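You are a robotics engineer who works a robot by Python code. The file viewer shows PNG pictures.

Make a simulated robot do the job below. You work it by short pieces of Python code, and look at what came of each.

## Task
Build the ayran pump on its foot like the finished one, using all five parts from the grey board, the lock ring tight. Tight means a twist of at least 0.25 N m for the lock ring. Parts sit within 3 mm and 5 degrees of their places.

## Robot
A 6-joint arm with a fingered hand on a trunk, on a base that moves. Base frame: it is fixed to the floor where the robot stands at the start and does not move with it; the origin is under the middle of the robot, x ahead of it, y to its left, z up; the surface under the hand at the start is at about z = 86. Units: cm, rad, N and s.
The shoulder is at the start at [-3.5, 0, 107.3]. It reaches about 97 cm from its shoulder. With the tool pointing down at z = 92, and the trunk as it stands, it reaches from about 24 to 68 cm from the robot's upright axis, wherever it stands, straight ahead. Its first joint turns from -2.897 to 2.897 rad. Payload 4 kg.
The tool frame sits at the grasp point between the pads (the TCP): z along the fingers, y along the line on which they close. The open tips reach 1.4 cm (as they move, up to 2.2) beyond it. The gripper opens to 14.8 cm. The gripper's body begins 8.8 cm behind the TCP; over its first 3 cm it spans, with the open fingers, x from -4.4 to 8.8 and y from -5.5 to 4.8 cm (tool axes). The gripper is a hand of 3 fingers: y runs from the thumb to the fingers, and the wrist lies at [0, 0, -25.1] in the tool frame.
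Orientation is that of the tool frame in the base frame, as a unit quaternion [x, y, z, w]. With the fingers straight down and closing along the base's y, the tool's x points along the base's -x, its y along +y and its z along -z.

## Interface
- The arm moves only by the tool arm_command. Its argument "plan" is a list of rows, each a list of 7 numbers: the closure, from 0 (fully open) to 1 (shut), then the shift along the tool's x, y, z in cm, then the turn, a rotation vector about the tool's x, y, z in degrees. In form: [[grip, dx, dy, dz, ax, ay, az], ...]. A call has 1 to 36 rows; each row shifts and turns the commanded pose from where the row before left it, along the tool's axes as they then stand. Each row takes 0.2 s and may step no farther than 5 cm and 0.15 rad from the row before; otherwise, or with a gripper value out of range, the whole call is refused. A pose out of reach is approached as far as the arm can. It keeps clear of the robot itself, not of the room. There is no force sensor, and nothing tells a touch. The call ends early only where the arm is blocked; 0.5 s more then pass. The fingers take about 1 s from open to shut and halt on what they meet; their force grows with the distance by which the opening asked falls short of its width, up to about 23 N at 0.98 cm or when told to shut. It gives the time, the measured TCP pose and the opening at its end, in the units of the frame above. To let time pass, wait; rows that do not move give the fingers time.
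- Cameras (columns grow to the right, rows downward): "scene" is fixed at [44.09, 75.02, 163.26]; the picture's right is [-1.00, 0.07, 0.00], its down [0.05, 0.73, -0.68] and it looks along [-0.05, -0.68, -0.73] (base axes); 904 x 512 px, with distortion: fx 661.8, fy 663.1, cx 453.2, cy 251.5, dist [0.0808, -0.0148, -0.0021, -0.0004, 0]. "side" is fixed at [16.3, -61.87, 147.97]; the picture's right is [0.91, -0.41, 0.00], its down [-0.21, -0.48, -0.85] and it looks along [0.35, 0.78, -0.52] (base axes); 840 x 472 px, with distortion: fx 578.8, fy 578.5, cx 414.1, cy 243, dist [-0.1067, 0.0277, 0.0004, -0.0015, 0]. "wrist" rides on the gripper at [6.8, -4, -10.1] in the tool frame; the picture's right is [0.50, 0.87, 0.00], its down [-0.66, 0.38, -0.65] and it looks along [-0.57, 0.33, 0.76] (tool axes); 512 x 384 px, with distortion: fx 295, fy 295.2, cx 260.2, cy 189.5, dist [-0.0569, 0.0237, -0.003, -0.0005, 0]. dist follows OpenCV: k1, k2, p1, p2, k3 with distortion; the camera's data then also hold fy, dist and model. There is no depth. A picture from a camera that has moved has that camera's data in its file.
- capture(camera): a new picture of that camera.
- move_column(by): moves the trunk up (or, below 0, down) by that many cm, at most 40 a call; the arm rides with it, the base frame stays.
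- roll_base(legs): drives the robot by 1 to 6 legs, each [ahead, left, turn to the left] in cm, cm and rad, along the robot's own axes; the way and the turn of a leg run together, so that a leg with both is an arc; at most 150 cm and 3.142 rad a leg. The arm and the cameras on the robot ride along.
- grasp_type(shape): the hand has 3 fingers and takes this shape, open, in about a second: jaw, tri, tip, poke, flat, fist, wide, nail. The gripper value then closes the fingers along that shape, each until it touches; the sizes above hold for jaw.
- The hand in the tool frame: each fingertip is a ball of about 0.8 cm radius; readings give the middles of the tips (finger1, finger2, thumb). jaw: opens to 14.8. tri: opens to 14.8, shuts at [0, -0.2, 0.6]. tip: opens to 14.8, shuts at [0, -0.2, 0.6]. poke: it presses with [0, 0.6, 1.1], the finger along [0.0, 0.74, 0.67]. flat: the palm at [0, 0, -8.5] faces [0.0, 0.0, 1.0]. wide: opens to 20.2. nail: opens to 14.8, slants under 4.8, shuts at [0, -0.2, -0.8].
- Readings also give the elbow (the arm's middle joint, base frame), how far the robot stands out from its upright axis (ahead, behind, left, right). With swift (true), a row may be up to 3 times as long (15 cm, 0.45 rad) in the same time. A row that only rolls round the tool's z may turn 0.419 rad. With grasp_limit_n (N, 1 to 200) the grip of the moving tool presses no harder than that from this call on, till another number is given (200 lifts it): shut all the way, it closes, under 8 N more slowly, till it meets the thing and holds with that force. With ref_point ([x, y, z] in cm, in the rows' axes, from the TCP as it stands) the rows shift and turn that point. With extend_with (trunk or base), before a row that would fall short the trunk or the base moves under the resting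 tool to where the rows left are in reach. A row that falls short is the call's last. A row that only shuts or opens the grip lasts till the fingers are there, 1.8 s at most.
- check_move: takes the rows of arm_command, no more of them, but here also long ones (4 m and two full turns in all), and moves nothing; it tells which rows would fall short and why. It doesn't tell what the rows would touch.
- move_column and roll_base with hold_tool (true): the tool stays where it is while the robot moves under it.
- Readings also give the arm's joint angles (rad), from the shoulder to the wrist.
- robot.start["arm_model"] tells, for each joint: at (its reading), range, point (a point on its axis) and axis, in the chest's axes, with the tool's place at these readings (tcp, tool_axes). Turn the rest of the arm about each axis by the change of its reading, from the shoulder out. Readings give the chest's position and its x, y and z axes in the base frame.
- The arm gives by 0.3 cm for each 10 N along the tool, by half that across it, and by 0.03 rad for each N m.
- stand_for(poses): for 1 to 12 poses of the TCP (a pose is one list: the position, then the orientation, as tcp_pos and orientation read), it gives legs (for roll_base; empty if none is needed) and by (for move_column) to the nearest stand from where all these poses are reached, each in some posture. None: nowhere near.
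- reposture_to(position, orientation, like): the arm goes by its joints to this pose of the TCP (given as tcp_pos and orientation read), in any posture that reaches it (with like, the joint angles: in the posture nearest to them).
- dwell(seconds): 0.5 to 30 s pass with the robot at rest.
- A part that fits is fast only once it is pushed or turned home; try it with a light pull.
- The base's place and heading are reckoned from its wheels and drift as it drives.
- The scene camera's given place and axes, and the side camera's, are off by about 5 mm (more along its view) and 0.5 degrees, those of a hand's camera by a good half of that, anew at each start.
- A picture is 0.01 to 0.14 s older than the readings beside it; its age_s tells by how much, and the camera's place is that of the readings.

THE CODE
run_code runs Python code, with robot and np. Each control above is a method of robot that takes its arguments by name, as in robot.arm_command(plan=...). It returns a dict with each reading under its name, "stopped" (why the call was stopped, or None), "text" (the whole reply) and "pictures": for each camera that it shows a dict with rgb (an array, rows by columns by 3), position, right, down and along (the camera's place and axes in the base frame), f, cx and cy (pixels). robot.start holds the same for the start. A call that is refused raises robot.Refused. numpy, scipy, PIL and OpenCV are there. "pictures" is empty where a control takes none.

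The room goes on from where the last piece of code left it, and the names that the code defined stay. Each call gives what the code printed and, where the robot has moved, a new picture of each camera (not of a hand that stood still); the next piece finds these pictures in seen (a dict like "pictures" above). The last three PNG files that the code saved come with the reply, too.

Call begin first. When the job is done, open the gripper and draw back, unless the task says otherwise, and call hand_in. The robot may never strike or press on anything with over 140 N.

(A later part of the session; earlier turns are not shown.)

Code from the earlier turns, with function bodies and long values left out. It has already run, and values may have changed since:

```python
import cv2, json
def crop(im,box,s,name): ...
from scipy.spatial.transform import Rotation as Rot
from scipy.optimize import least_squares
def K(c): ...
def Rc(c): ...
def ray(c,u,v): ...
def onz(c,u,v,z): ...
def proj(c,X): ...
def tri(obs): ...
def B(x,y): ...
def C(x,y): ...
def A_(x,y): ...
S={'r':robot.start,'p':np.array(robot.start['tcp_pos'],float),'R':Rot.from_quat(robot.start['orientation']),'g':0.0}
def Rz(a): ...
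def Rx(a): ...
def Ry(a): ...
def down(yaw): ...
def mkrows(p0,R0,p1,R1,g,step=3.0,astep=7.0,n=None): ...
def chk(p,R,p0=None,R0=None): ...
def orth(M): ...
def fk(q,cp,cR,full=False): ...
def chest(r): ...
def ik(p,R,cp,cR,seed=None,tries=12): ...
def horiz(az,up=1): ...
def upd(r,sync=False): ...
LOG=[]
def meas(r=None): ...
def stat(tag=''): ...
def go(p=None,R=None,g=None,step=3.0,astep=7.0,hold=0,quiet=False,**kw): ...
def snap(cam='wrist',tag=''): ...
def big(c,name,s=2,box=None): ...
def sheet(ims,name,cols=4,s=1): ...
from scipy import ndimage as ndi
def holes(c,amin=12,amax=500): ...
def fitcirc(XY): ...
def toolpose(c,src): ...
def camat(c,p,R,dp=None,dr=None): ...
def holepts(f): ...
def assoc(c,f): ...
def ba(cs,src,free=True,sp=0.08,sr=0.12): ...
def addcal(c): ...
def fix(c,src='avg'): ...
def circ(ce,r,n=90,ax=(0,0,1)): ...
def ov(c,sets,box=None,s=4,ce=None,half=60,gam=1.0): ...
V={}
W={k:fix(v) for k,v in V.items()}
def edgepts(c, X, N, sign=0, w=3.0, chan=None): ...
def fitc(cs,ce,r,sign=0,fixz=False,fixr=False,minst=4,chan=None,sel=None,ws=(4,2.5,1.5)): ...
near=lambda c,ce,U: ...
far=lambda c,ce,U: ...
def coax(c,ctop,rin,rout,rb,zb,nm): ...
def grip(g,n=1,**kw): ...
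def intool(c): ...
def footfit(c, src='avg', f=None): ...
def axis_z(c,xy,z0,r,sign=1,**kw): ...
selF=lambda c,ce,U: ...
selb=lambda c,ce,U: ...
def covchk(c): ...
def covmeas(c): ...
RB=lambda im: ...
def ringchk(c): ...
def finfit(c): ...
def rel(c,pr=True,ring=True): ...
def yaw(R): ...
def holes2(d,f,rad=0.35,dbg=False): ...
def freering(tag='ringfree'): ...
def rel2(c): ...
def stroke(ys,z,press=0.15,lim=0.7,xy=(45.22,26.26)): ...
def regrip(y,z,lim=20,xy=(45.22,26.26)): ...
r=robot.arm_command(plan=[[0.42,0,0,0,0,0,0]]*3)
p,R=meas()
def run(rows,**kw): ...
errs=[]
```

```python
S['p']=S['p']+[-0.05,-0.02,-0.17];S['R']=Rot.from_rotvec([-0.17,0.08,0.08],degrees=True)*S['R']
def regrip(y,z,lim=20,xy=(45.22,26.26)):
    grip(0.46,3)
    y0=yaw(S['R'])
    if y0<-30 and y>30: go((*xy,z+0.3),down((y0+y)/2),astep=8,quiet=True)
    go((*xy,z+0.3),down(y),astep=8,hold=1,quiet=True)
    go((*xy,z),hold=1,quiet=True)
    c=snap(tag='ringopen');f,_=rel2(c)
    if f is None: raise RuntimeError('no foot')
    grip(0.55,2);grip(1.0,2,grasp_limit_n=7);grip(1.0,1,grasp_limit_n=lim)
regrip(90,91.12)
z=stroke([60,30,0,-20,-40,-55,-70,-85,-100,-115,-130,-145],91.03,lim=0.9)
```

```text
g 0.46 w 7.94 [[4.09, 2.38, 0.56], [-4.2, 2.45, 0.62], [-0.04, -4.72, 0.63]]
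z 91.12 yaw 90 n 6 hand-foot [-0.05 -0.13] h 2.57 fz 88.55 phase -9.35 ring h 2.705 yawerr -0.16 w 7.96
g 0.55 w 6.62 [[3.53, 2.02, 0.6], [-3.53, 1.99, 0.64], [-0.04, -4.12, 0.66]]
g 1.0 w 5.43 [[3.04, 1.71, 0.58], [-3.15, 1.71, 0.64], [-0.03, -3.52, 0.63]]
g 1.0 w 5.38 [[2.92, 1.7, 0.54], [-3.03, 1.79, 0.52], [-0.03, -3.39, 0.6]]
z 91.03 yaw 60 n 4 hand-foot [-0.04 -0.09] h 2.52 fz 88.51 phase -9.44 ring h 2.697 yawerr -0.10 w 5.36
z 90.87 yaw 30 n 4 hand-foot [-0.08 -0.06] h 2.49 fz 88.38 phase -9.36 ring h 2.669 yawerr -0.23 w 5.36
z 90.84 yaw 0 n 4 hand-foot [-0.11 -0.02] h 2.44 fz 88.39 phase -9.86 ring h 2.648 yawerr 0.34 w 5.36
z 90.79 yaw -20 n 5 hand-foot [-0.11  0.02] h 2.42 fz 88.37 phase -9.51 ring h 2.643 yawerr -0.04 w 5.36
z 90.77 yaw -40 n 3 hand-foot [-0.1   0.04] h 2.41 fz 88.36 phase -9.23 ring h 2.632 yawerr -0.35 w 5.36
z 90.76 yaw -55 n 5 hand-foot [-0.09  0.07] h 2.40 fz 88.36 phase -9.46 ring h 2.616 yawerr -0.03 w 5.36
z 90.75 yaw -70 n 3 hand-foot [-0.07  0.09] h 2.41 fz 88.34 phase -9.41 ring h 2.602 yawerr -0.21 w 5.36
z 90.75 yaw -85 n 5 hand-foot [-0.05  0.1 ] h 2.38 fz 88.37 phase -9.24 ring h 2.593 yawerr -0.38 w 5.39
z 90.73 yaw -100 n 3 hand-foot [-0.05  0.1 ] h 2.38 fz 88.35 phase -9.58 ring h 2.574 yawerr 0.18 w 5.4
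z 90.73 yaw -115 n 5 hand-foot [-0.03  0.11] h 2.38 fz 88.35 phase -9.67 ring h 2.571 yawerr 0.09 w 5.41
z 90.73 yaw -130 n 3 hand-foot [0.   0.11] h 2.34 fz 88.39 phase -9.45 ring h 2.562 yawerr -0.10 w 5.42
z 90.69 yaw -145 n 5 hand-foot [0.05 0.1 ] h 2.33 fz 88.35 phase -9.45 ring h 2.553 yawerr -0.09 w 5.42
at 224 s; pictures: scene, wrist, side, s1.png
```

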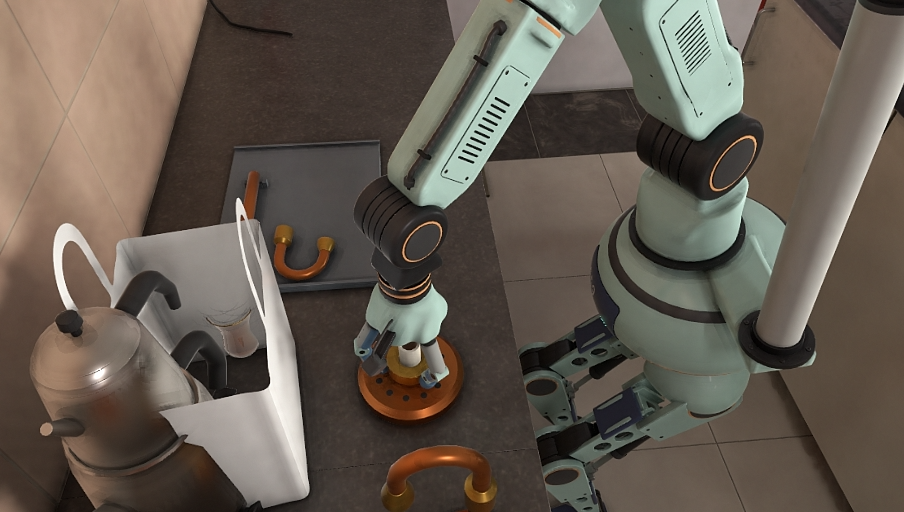

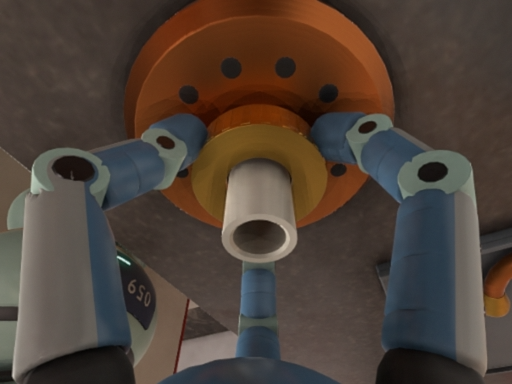

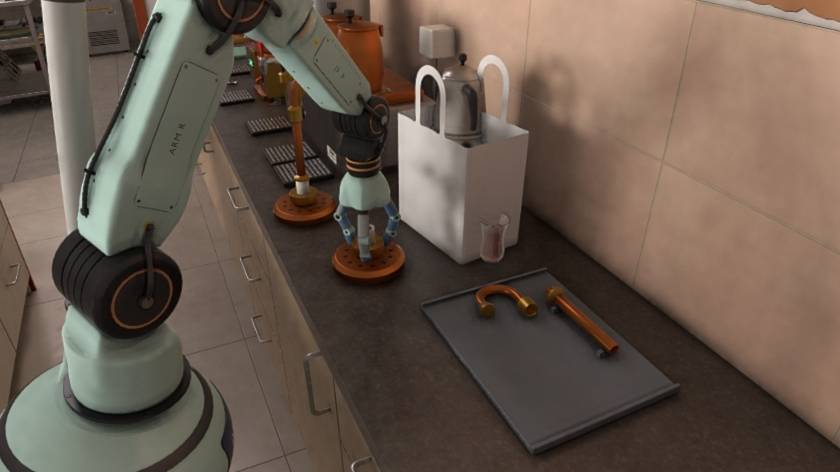

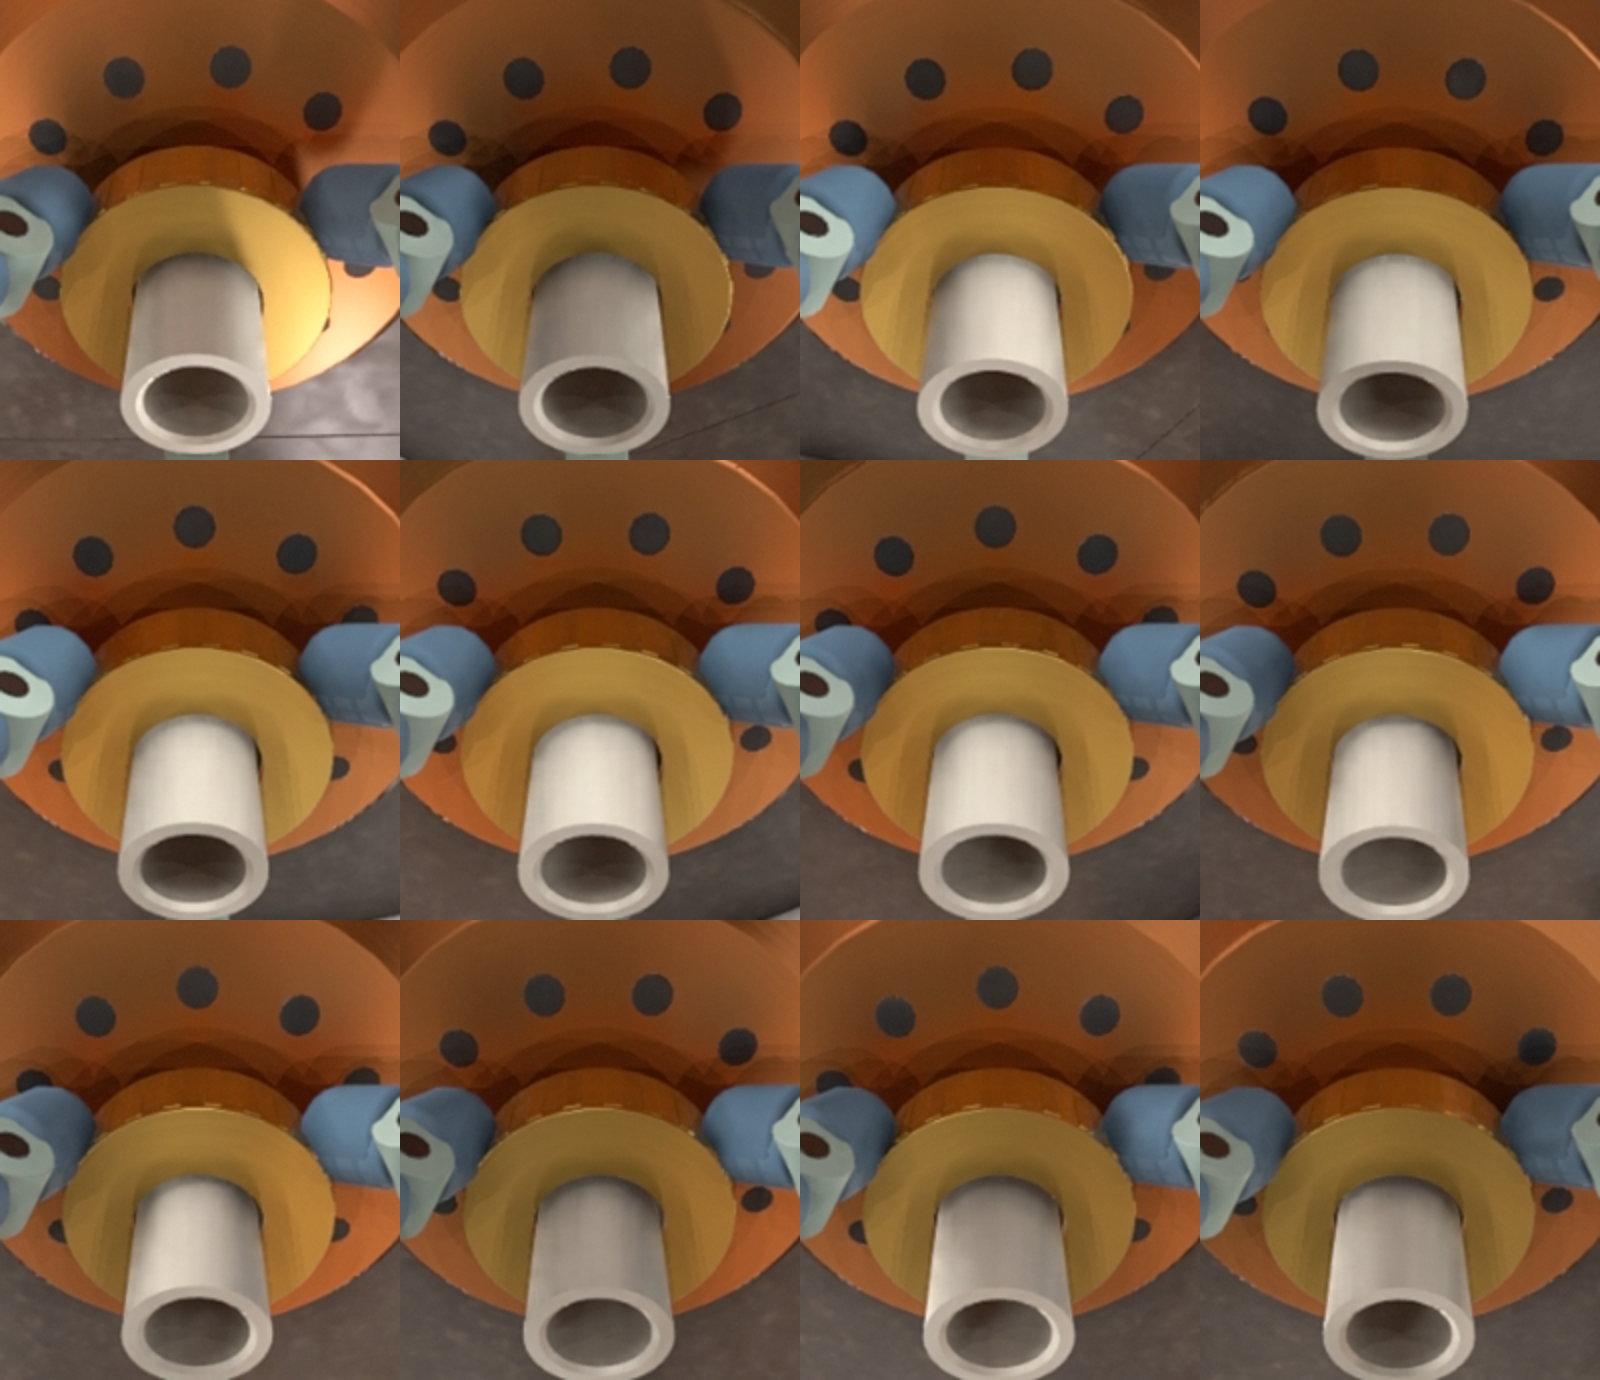

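```python
regrip(60,90.92,xy=(45.26,26.29),lim=23)
z=stroke([60,52,44,36,28,20,12,4,-4,-12,-20,-28],90.8,lim=0.6,xy=(45.26,26.29))
```

```text
g 0.46 w 7.99 [[4.18, 2.37, 0.57], [-4.1, 2.4, 0.57], [-0.02, -4.82, 0.62]]
z 90.92 yaw 60 n 6 hand-foot [-0.03 -0.02] h 2.42 fz 88.50 phase -9.18 ring h 2.580 yawerr -0.25 w 7.99
g 0.55 w 6.7 [[3.6, 2.06, 0.54], [-3.52, 2.1, 0.61], [0.06, -4.2, 0.62]]
g 1.0 w 5.61 [[3.01, 1.83, 0.65], [-3.06, 1.75, 0.6], [-0.05, -3.51, 0.6]]
g 1.0 w 5.46 [[3.0, 1.71, 0.51], [-3.05, 1.75, 0.51], [-0.01, -3.42, 0.45]]
z 90.80 yaw 60 n 4 hand-foot [-0.02 -0.06] h 2.32 fz 88.48 phase -9.07 ring h 2.590 yawerr -0.41 w 5.43
z 90.67 yaw 52 n 3 hand-foot [-0.01 -0.05] h 2.28 fz 88.40 phase -9.42 ring h 2.601 yawerr -0.15 w 5.44
z 90.63 yaw 44 n 3 hand-foot [-0.01 -0.04] h 2.29 fz 88.34 phase -9.67 ring h 2.588 yawerr -0.06 w 5.44
z 90.63 yaw 36 n 5 hand-foot [-0.01 -0.03] h 2.28 fz 88.35 phase -9.73 ring h 2.583 yawerr 0.00 w 5.43
z 90.63 yaw 28 n 4 hand-foot [-0.03 -0.04] h 2.27 fz 88.35 phase -9.67 ring h 2.578 yawerr 0.02 w 5.43
z 90.62 yaw 20 n 3 hand-foot [-0.02 -0.02] h 2.25 fz 88.37 phase -10.00 ring h 2.572 yawerr 0.39 w 5.44
z 90.60 yaw 12 n 4 hand-foot [ 0.01 -0.03] h 2.27 fz 88.34 phase -9.96 ring h 2.565 yawerr 0.40 w 5.5
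z 90.60 yaw 4 n 5 hand-foot [-0.01 -0.05] h 2.26 fz 88.34 phase -10.27 ring h 2.565 yawerr 0.59 w 5.48
at 241 s; pictures: scene, wrist, side, s1.png
```

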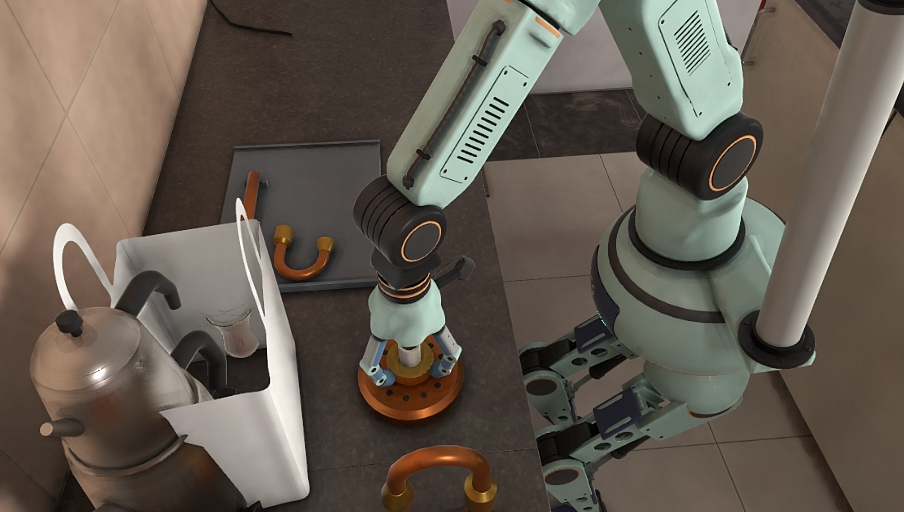

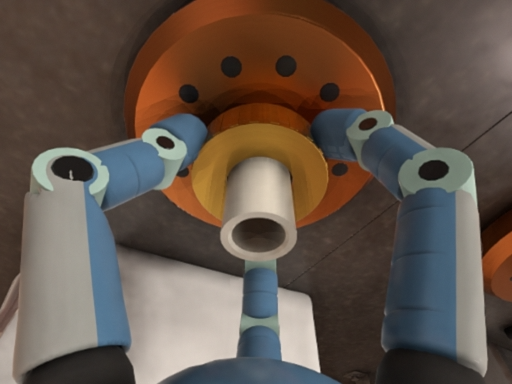

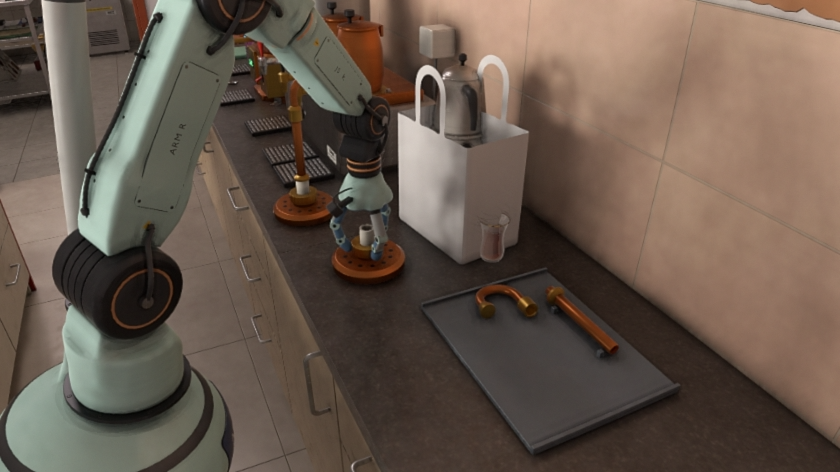

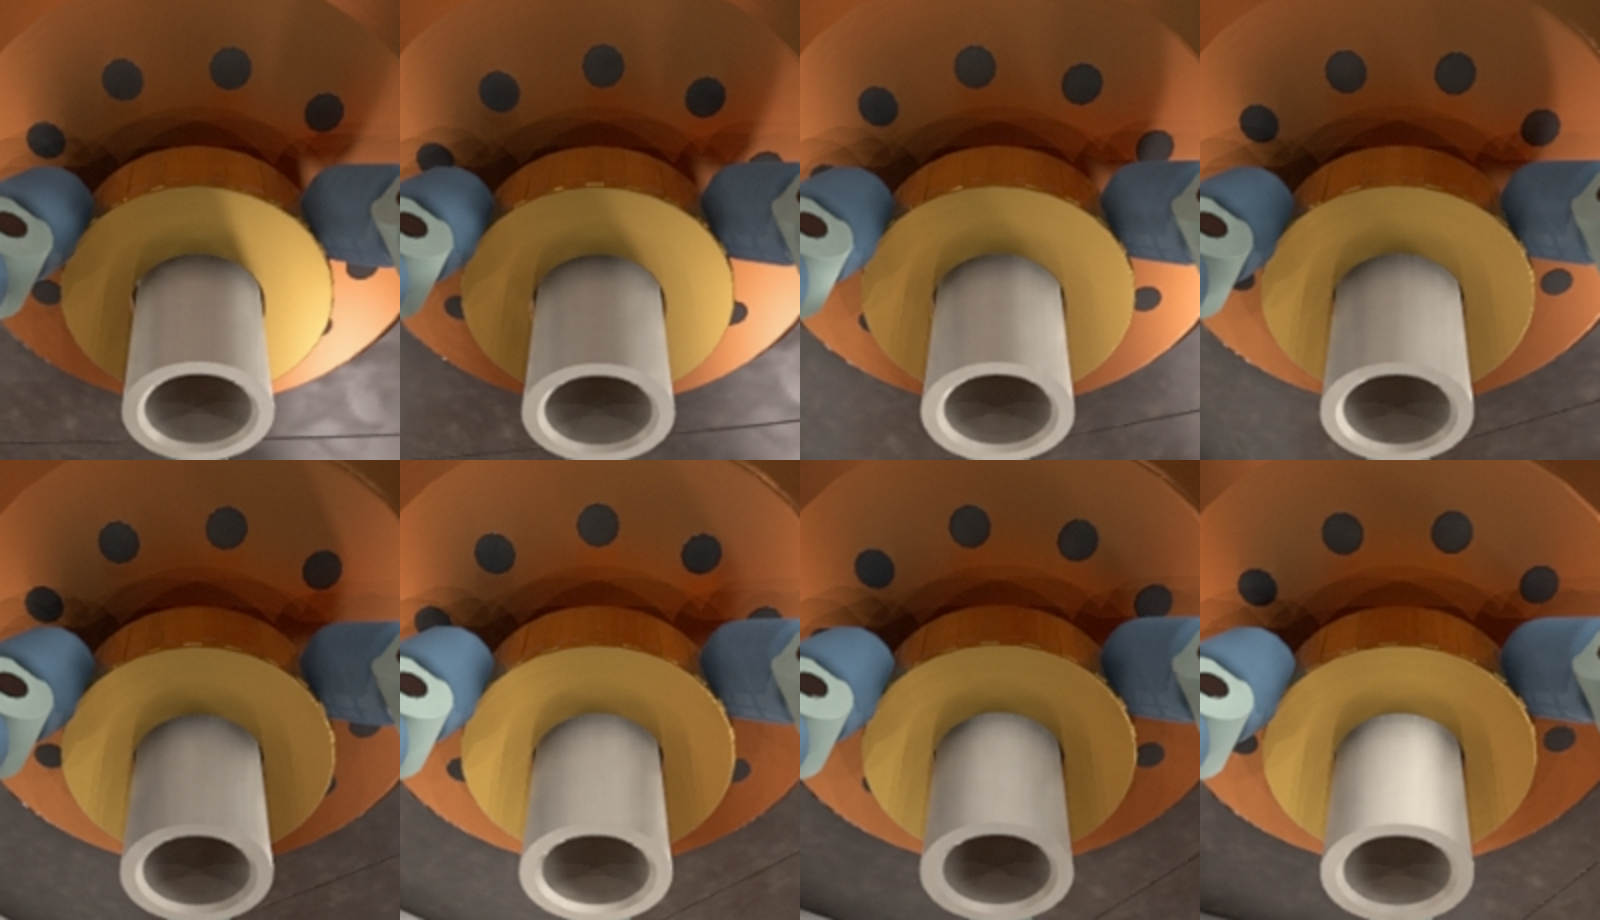

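```python
for y in [-2,-8]:
    stroke([y],90.62,lim=3,xy=(45.26,26.30));print(S['r']['fingertips'])
rs=[c for c in LOG if c['tag']=='ring'][-10:]
def unwrap(c,z0,z1,a0=-50,a1=50):
    t=intool(c);A=np.radians(np.arange(a0,a1,.1)-30);Z=np.linspace(z0,z1,60)
    X=np.stack([np.outer(np.ones(60),3.0*np.cos(A)),np.outer(np.ones(60),3.0*np.sin(A)),np.outer(Z,np.ones(len(A)))],-1).reshape(-1,3)
    u=proj(t,X).reshape(60,-1,2).astype(np.float32);im=cv2.remap(c['rgb'],u[...,0],u[...,1],cv2.INTER_CUBIC).astype(float)
    g=im[...,:2].mean(2);g=(g-ndi.gaussian_filter(g,(0,30)))*10+128
    return np.clip(g,0,255).astype(np.uint8)[...,None].repeat(3,2)
sheet([unwrap(c,-0.5,1.3) for c in rs],'s2.png',1)
```

```text
z 90.62 yaw -2 n 4 hand-foot [-0.01 -0.02] h 2.25 fz 88.37 phase -10.64 ring h 2.564 yawerr 0.97 w 5.48
[[3.16, 1.6, 0.49], [-2.91, 1.95, 0.55], [-0.02, -3.43, 0.49]]
z 90.62 yaw -8 n 3 hand-foot [-0.03 -0.02] h 2.25 fz 88.37 phase -10.79 ring h 2.563 yawerr 1.12 w 5.5
[[3.16, 1.6, 0.49], [-2.91, 1.95, 0.55], [-0.02, -3.43, 0.49]]
at 242 s; pictures: scene, wrist, side, s1.png, s2.png
```

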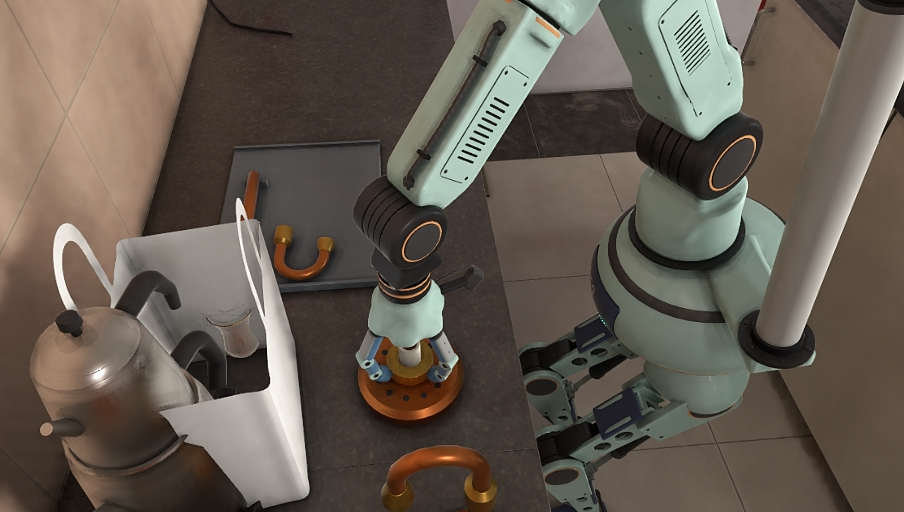

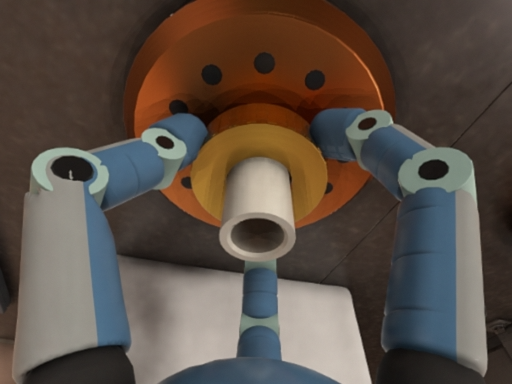

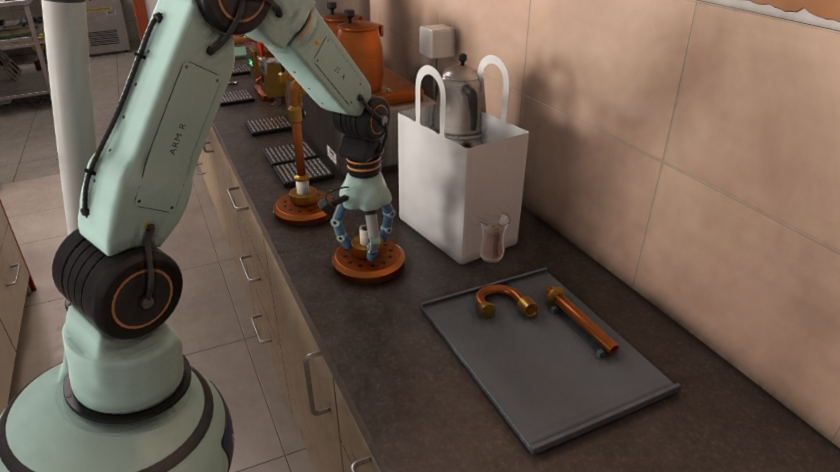

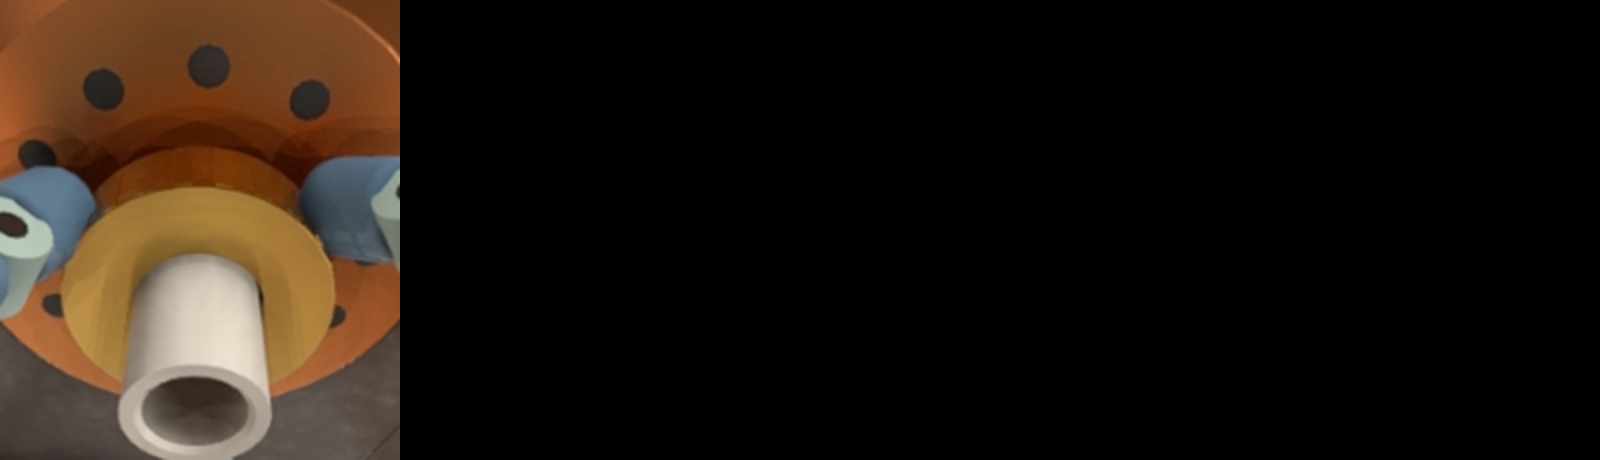

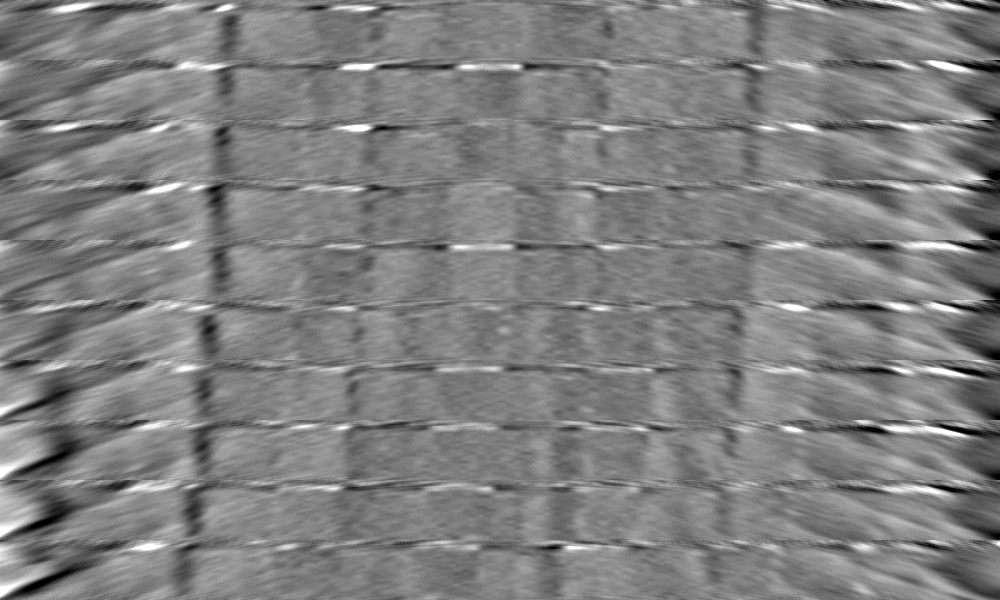

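```python
grip(0.46,3)
c=snap(tag='ringopen');rel2(c)
ims=[]
go((45.25,26.28,94.5),g=0.35,step=1,hold=1,quiet=True);ims.append(freering()[0])
go((45.25,26.28,96),R=down(-100),astep=8,hold=1,quiet=True);ims.append(freering()[0])
go(R=down(10),astep=8,quiet=True)
go(R=down(70),astep=8,hold=1,quiet=True);ims.append(freering()[0])
sheet(ims,'s1.png',3,0.8)
```

```text
g 0.46 w 8.0 [[4.09, 2.43, 0.43], [-4.14, 2.47, 0.48], [0.01, -4.8, 0.61]]
z 90.62 yaw -8 n 5 hand-foot [-0.11  0.08] h 2.07 fz 88.55 phase -9.45 ring h 2.566 yawerr -0.15 w 8.0
yaw -8 n 7 foot [45.28 26.19 88.54 -9.52] ring-foot [-0.    0.    2.57] onaxis h 2.57 neck [ 0.04 -0.04  5.58]
yaw -100 n 9 foot [45.31 26.34 88.62 -9.35] ring-foot [-0.02  0.02  2.59] onaxis h 2.54 neck [-0.03 -0.12  5.58]
yaw 70 n 8 foot [45.34 26.31 88.59 -9.51] ring-foot [0.02 0.01 2.51] onaxis h 2.52 neck [-0.01  0.    5.56]
at 253 s; pictures: scene, wrist, side, s1.png
```

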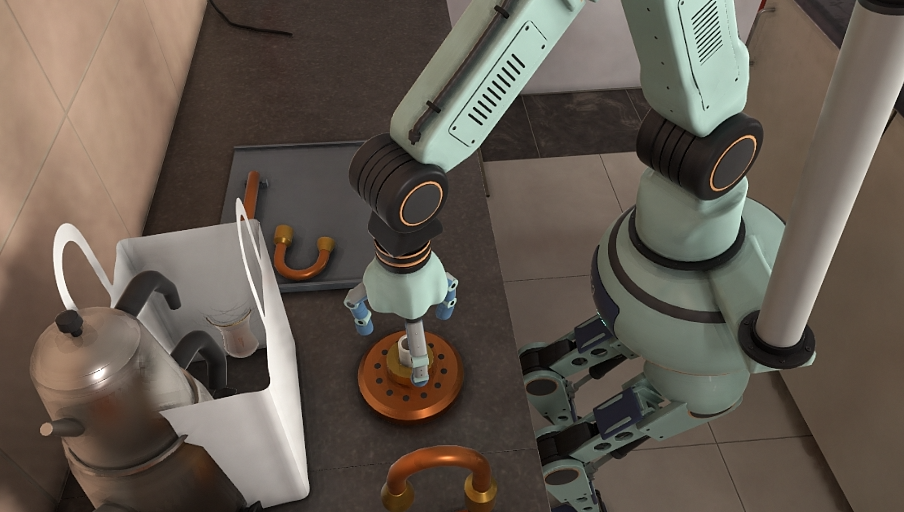

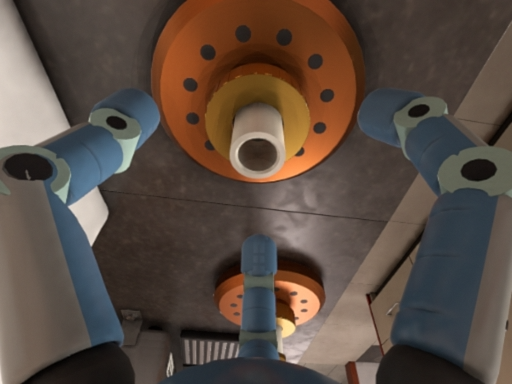

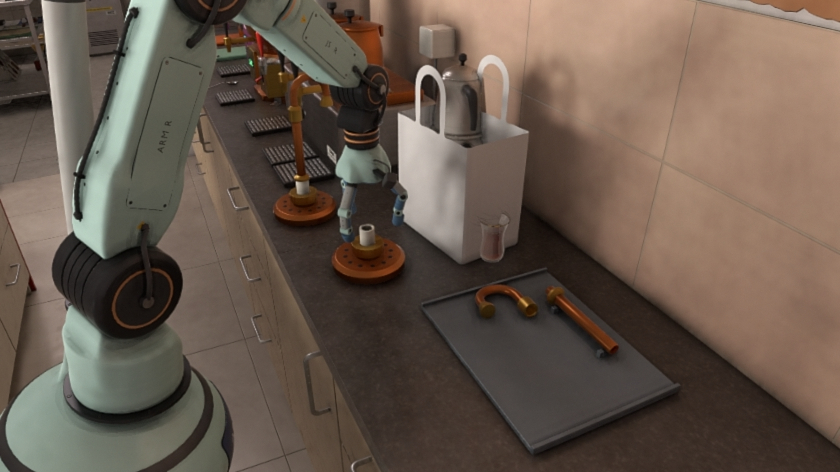

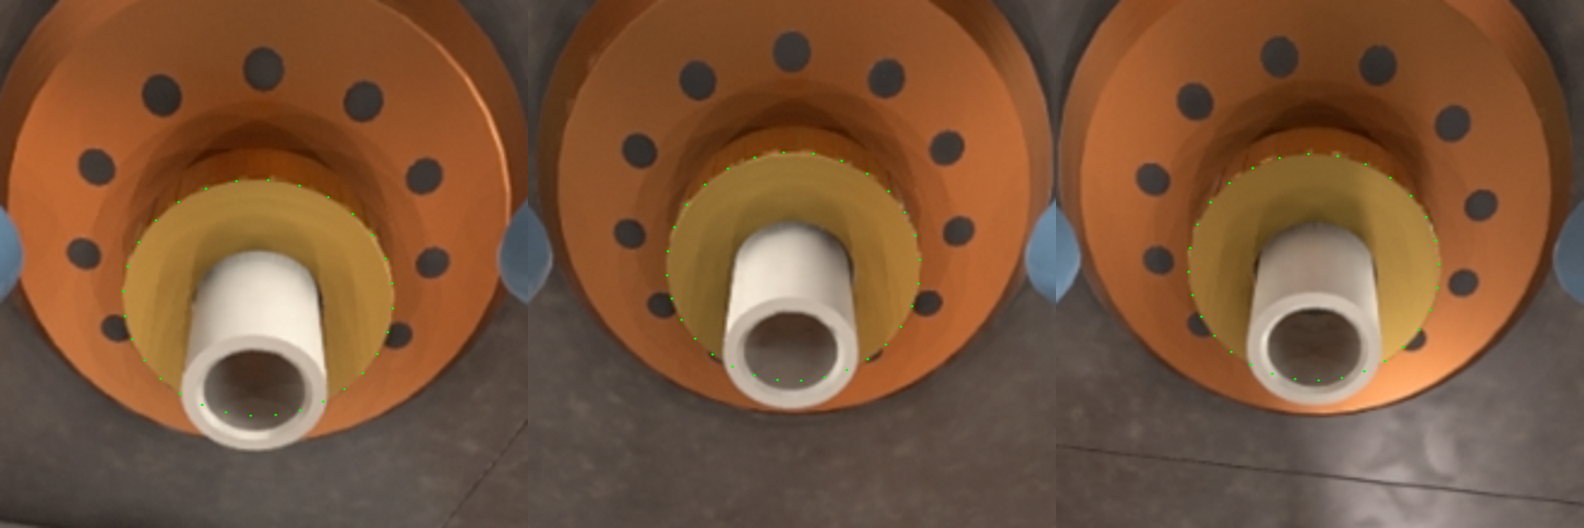

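```python
go((45.25,26.28,101),g=0,step=2,quiet=True)
go((48,6,102),down(0),quiet=True)
for nm,p,R in [('sp0',(60,2,96),down(0)),('ri0',(66,-6,97),down(0)),('ri1',(67,-5,96),down(-30)),('ri2',(67,-3,97),down(-100)),('sp1',(61,3,96),down(-100)),('ri3',(68,-5,98),down(-160))]:
    go(p,R,hold=1);V[nm]=snap(tag=nm);W[nm]=fix(V[nm])
sheet([V[k] for k in ['sp0','ri0','ri1','ri2','sp1','ri3']],'s1.png',3,1)
```

```text
tcp [59.84  1.93 96.04] err [-0.16 -0.07  0.04] rot err(base,deg) [-0.23 -0.   -0.23] w 14.8 q [ 0.07  0.41  0.    1.57  0.01  1.   -1.64] t 257.8
 tcp [65.83 -5.84 97.11] err [-0.17  0.16  0.11] rot err(base,deg) [-0.23  0.   -0.23] w 14.8 q [ 0.2   0.58  0.    1.22  0.03  1.17 -1.78] t 259.1
 tcp [66.83 -5.   96.05] err [-0.17 -0.    0.05] rot err(base,deg) [-0.11  0.03 -0.13] w 14.8 q [ 0.18  0.62  0.    1.19  0.03  1.17 -1.24] t 260.5
 tcp [66.83 -3.08 97.06] err [-0.17 -0.08  0.06] rot err(base,deg) [-0.22  0.26 -0.39] w 14.8 q [0.15 0.6  0.   1.19 0.02 1.19 0.03] t 263.0
 tcp [60.95  3.03 96.12] err [-0.05  0.03  0.12] rot err(base,deg) [-0.25 -0.06 -0.23] w 14.8 q [0.05 0.43 0.   1.52 0.01 1.02 0.13] t 264.2
 tcp [67.78 -5.03 98.04] err [-0.22 -0.03  0.04] rot err(base,deg) [ 0.21  0.15 -0.3 ] w 14.8 q [0.18 0.63 0.   1.1  0.04 1.24 1.03] t 266.4
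at 266 s; pictures: scene, wrist, side, s1.png
```

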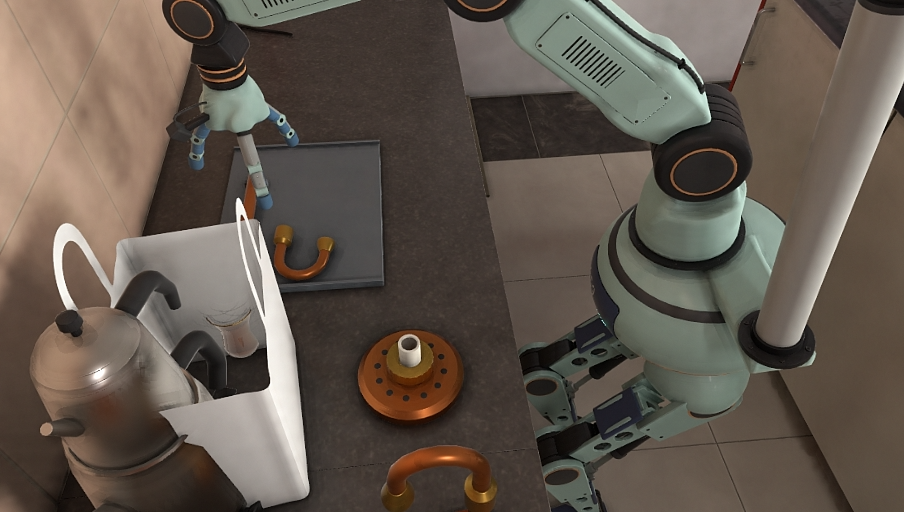

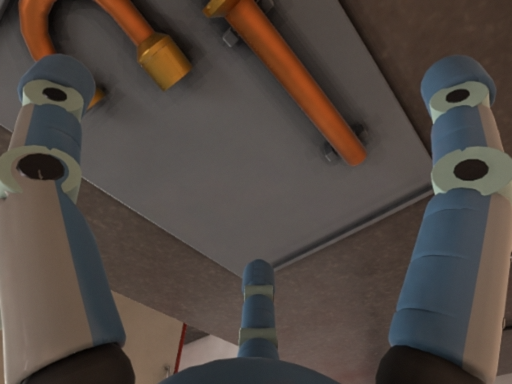

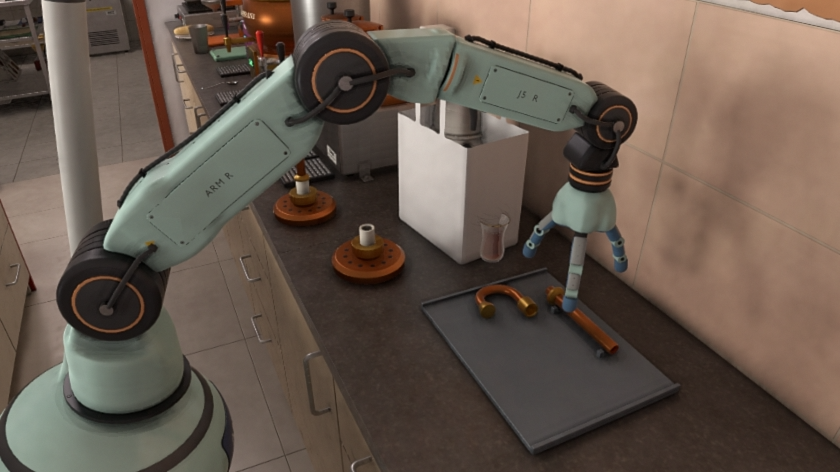

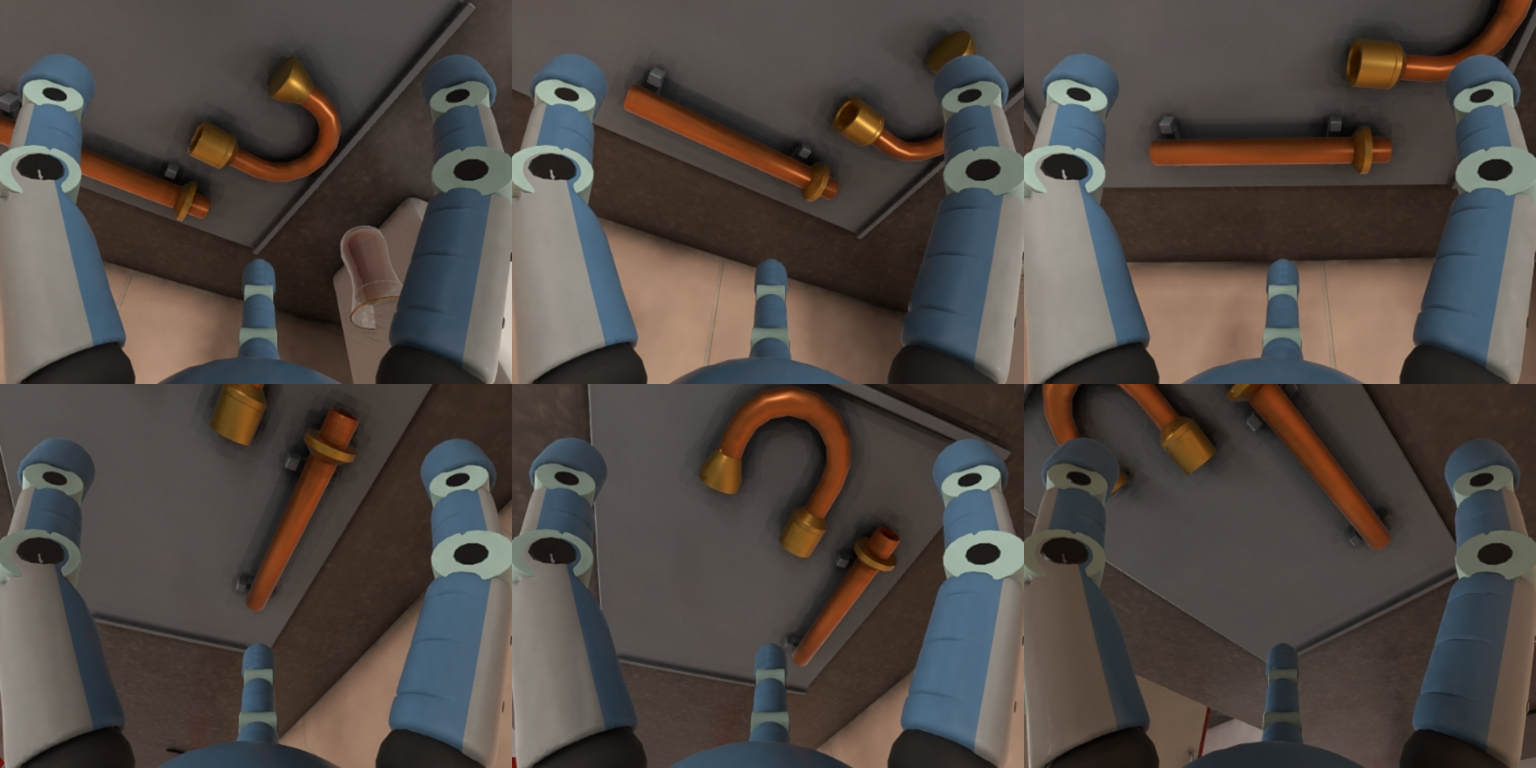

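```python
def sil(c,A,Bp,r,ts):
    A=np.array(A,float);Bp=np.array(Bp,float);u=(Bp-A)/np.linalg.norm(Bp-A);X=[];N=[]
    for t in ts:
        P0=A+t*(Bp-A);w=c['position']-P0;w=w-u*(w@u);D=np.linalg.norm(w);w/=D;v=np.cross(u,w)
        for s in (1,-1):
            n=w*r/D+s*v*np.sqrt(1-(r/D)**2);X.append(P0+r*n);N.append(n)
    return np.array(X),np.array(N)
def fitcyl(cs,A,Bp,r,ts,chan=RB,fixr=False,ws=(7,4,2),minst=4,sign=-1,pr=True,prior=None):
    A=np.array(A,float);Bp=np.array(Bp,float);u=(Bp-A)/np.linalg.norm(Bp-A)
    e1=np.cross(u,[0,0,1]) if abs(u[2])<.8 else np.cross(u,[0,1,0]);e1/=np.linalg.norm(e1);e2=np.cross(u,e1)
    def un(x): return A+x[0]*e1+x[1]*e2,Bp+x[2]*e1+x[3]*e2,x[4]
    x=np.array([0,0,0,0,r],float)
    for w in ws:
        D=[]
        for c in cs:
            X,N=sil(c,*un(x),ts);m,n,st=edgepts(c,X,N,sign,w,chan);k=(st>minst)&(m[:,0]>2)&(m[:,1]>2)&(m[:,0]<c['rgb'].shape[1]-3)&(m[:,1]<c['rgb'].shape[0]-3)
            D.append((c,k,m,n))
        def res(y): return np.concatenate([((proj(c,sil(c,*un(y),ts)[0])-m)*n).sum(1)[k] for c,k,m,n in D]+[[1000*fixr*(y[4]-r)],y[:4]*0.05])
        o=least_squares(res,x,loss='soft_l1',f_scale=.4);x=o.x
    a,b,rr=un(x)
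    if pr: print('cyl',a.round(2),b.round(2),'r %.3f'%rr,'dir',((b-a)/np.linalg.norm(b-a)).round(4).tolist(),'n',len(o.fun),'med %.2f'%np.median(np.abs(o.fun)))
    return a,b,rr
print(tri([(W['ri0'],118,96),(W['ri1'],129,153),(W['ri2'],257,221),(W['ri3'],357,157)]))
print(tri([(W['ri0'],322,190),(W['ri1'],364,150),(W['ri2'],343,32),(W['sp1'],376,150)]))
RA,RBt,rr=fitcyl([W[k] for k in ['ri0','ri1','ri2','ri3','sp1']],[70.6,-14.2,88.6],[70.6,4,88.6],.9,np.linspace(.08,.8,20))
u=(RBt-RA)/np.linalg.norm(RBt-RA)
ims=[]
for k,ce,s0 in [('ri1',RBt,0),('ri2',RBt,0),('ri0',RBt,0),('ri1',RA,1),('ri0',RA,1),('ri3',RA,1)]:
    sets=[circ(RA,rr,24,u)] if s0 else [circ(RBt,rr,24,u),circ(RBt-2*u,1.7,40,u)]
    ims.append(ov(W[k],sets,ce=ce-(0 if s0 else 1.5)*u,half=40,s=6,gam=.8))
sheet(ims,'s1.png',3)
```

```text
(array([ 70.51, -14.31,  88.43]), [0.1, 0.1, 0.19, 0.08])
(array([70.09,  2.6 , 88.58]), [0.04, 0.04, 0.1, 0.09])
cyl [ 70.43 -14.2   88.47] [70.13  4.   88.5 ] r 0.898 dir [-0.0165, 0.9999, 0.002] n 194 med 0.20
at 266 s; pictures: s1.png
```

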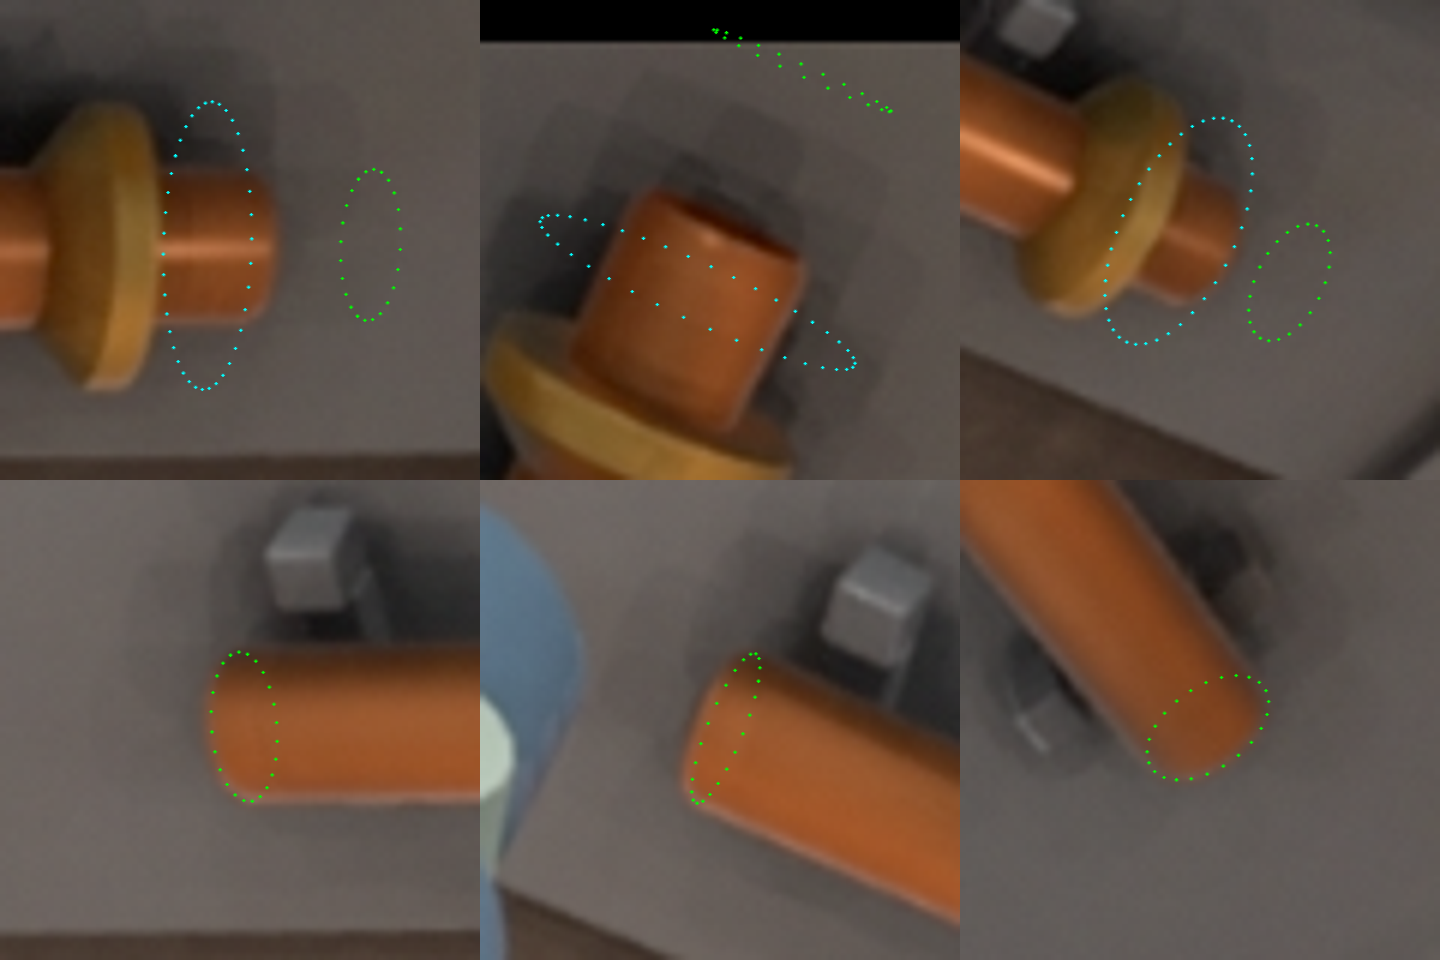

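```python
cp,cR=chest(S['r'])
print('pick',ik(np.array([70.3,-5.5,89]),down(90.95),cp,cR,tries=8),ik(np.array([69,-6,96]),down(90.95),cp,cR,tries=8))
for az in [-60,-40,-20,0,20,40,60,75,90,110]:
    print(az,[ik(np.array([45.3,26.3,z]),horiz(az),cp,cR,tries=8) for z in (101,111)])
# spout
print(tri([(W['sp0'],199,141),(W['ri0'],336,116),(W['cov0'],290,174)]))
```

```text
pick [array([0.18, 0.8 , 0.  , 1.05, 0.03, 1.13, 2.94])] [array([0.19, 0.69, 0.  , 1.06, 0.03, 1.23, 2.92])]
-60 [[array([-0.99,  0.75,  0.  ,  1.8 ,  1.92, -1.9 ,  1.16]), array([-0.99,  0.75,  0.  ,  1.8 , -1.22,  1.9 , -1.98])], [array([-1.01,  0.55,  0.  ,  1.81,  1.88, -1.98,  0.98]), array([-1.01,  0.55,  0.  ,  1.81, -1.26,  1.98, -2.16])]]
-40 [[array([-1.04,  0.65,  0.  ,  2.1 ,  1.68, -1.76,  1.28]), array([-1.04,  0.65,  0.  ,  2.1 , -1.46,  1.76, -1.86])], [array([-1.08,  0.41,  0.  ,  2.11,  1.67, -1.8 ,  1.05]), array([-1.08,  0.41,  0.  ,  2.11, -1.47,  1.8 , -2.09])]]
-20 [[array([-1.04,  0.56,  0.  ,  2.38,  1.37, -1.69,  1.43]), array([-1.04,  0.56,  0.  ,  2.38, -1.77,  1.69, -1.71])], [array([-1.08,  0.26,  0.  ,  2.39,  1.38, -1.65,  1.15]), array([-1.08,  0.26,  0.  ,  2.39, -1.76,  1.65, -1.99])]]
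0 [[], []]
20 [[], []]
40 [[], []]
60 [[array([ 0.04,  0.45,  0.  ,  2.56,  2.05,  1.59, -1.6 ]), array([ 0.04,  0.45,  0.  ,  2.56, -1.09, -1.59,  1.54])], []]
75 [[array([ 0.11,  0.48,  0.  ,  2.37,  1.73,  1.57, -1.45]), array([ 0.11,  0.48,  0.  ,  2.37, -1.41, -1.57,  1.69])], [array([ 0.11,  0.18,  0.  ,  2.39,  1.72,  1.53, -1.17]), array([ 0.11,  0.18,  0.  ,  2.39, -1.43, -1.53,  1.98])]]
90 [[array([ 0.11,  0.54,  0.  ,  2.17,  1.47,  1.62, -1.31]), array([ 0.11,  0.54,  0.  ,  2.17, -1.67, -1.62,  1.84])], [array([ 0.12,  0.29,  0.  ,  2.18,  1.48,  1.64, -1.07]), array([ 0.12,  0.29,  0.  ,  2.18, -1.66, -1.64,  2.08])]]
110 [[array([ 0.06,  0.64,  0.  ,  1.87,  1.2 ,  1.76, -1.15]), array([ 0.06,  0.64,  0.  ,  1.87, -1.94, -1.76,  1.99])], [array([ 0.06,  0.43,  0.  ,  1.88,  1.24,  1.83, -0.96]), array([ 0.06,  0.43,  0.  ,  1.88, -1.9 , -1.83,  2.18])]]
(array([64.34, -0.48, 88.24]), [0.07, 0.04, 0.04])
at 266 s; pictures: none, as the robot has not moved
```

```python
r=robot.grasp_type(shape='jaw');S['r']=r;S['g']=0
go((69,-5.5,96),down(90.95),astep=7,quiet=True)
go((69.9,-5.5,92.3),g=0.6,step=1.5,hold=2)
c=snap(tag='ri');d=fix(c,'cmd')
a,b,r_=fitcyl([d],[70.43,-14.2,88.42],[70.15,2.55,88.42],.9,np.linspace(.2,.8,20),fixr=True)
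a,b,r_=fitcyl([fix(c)]+[W[k] for k in ['ri0','ri1','ri2','ri3','sp1']],[70.43,-14.2,88.48],[70.15,2.55,88.48],.9,np.linspace(.2,.8,20))
print(toolpose(c,'avg')[0]-S['p'])
sheet([ov(fix(c),[sil(fix(c),a,b,.9,np.linspace(0,1,30))[0]],box=(56,0,456,300),s=3)],'s1.png',1)
```

```text
tcp [69.72 -5.55 92.37] err [-0.18 -0.05  0.07] rot err(base,deg) [-0.24  0.08 -0.14] w 7.38 q [0.18 0.75 0.   1.04 0.03 1.18 2.94] t 272.4
cyl [ 70.15 -14.2   86.73] [70.58  2.56 89.12] r 0.900 dir [0.0253, 0.9897, 0.1408] n 44 med 0.17
cyl [ 70.42 -14.2   88.49] [70.16  2.55 88.49] r 0.898 dir [-0.0156, 0.9999, 0.0003] n 245 med 0.19
[-0.21 -0.07  0.08]
at 273 s; pictures: scene, wrist, side, s1.png
```

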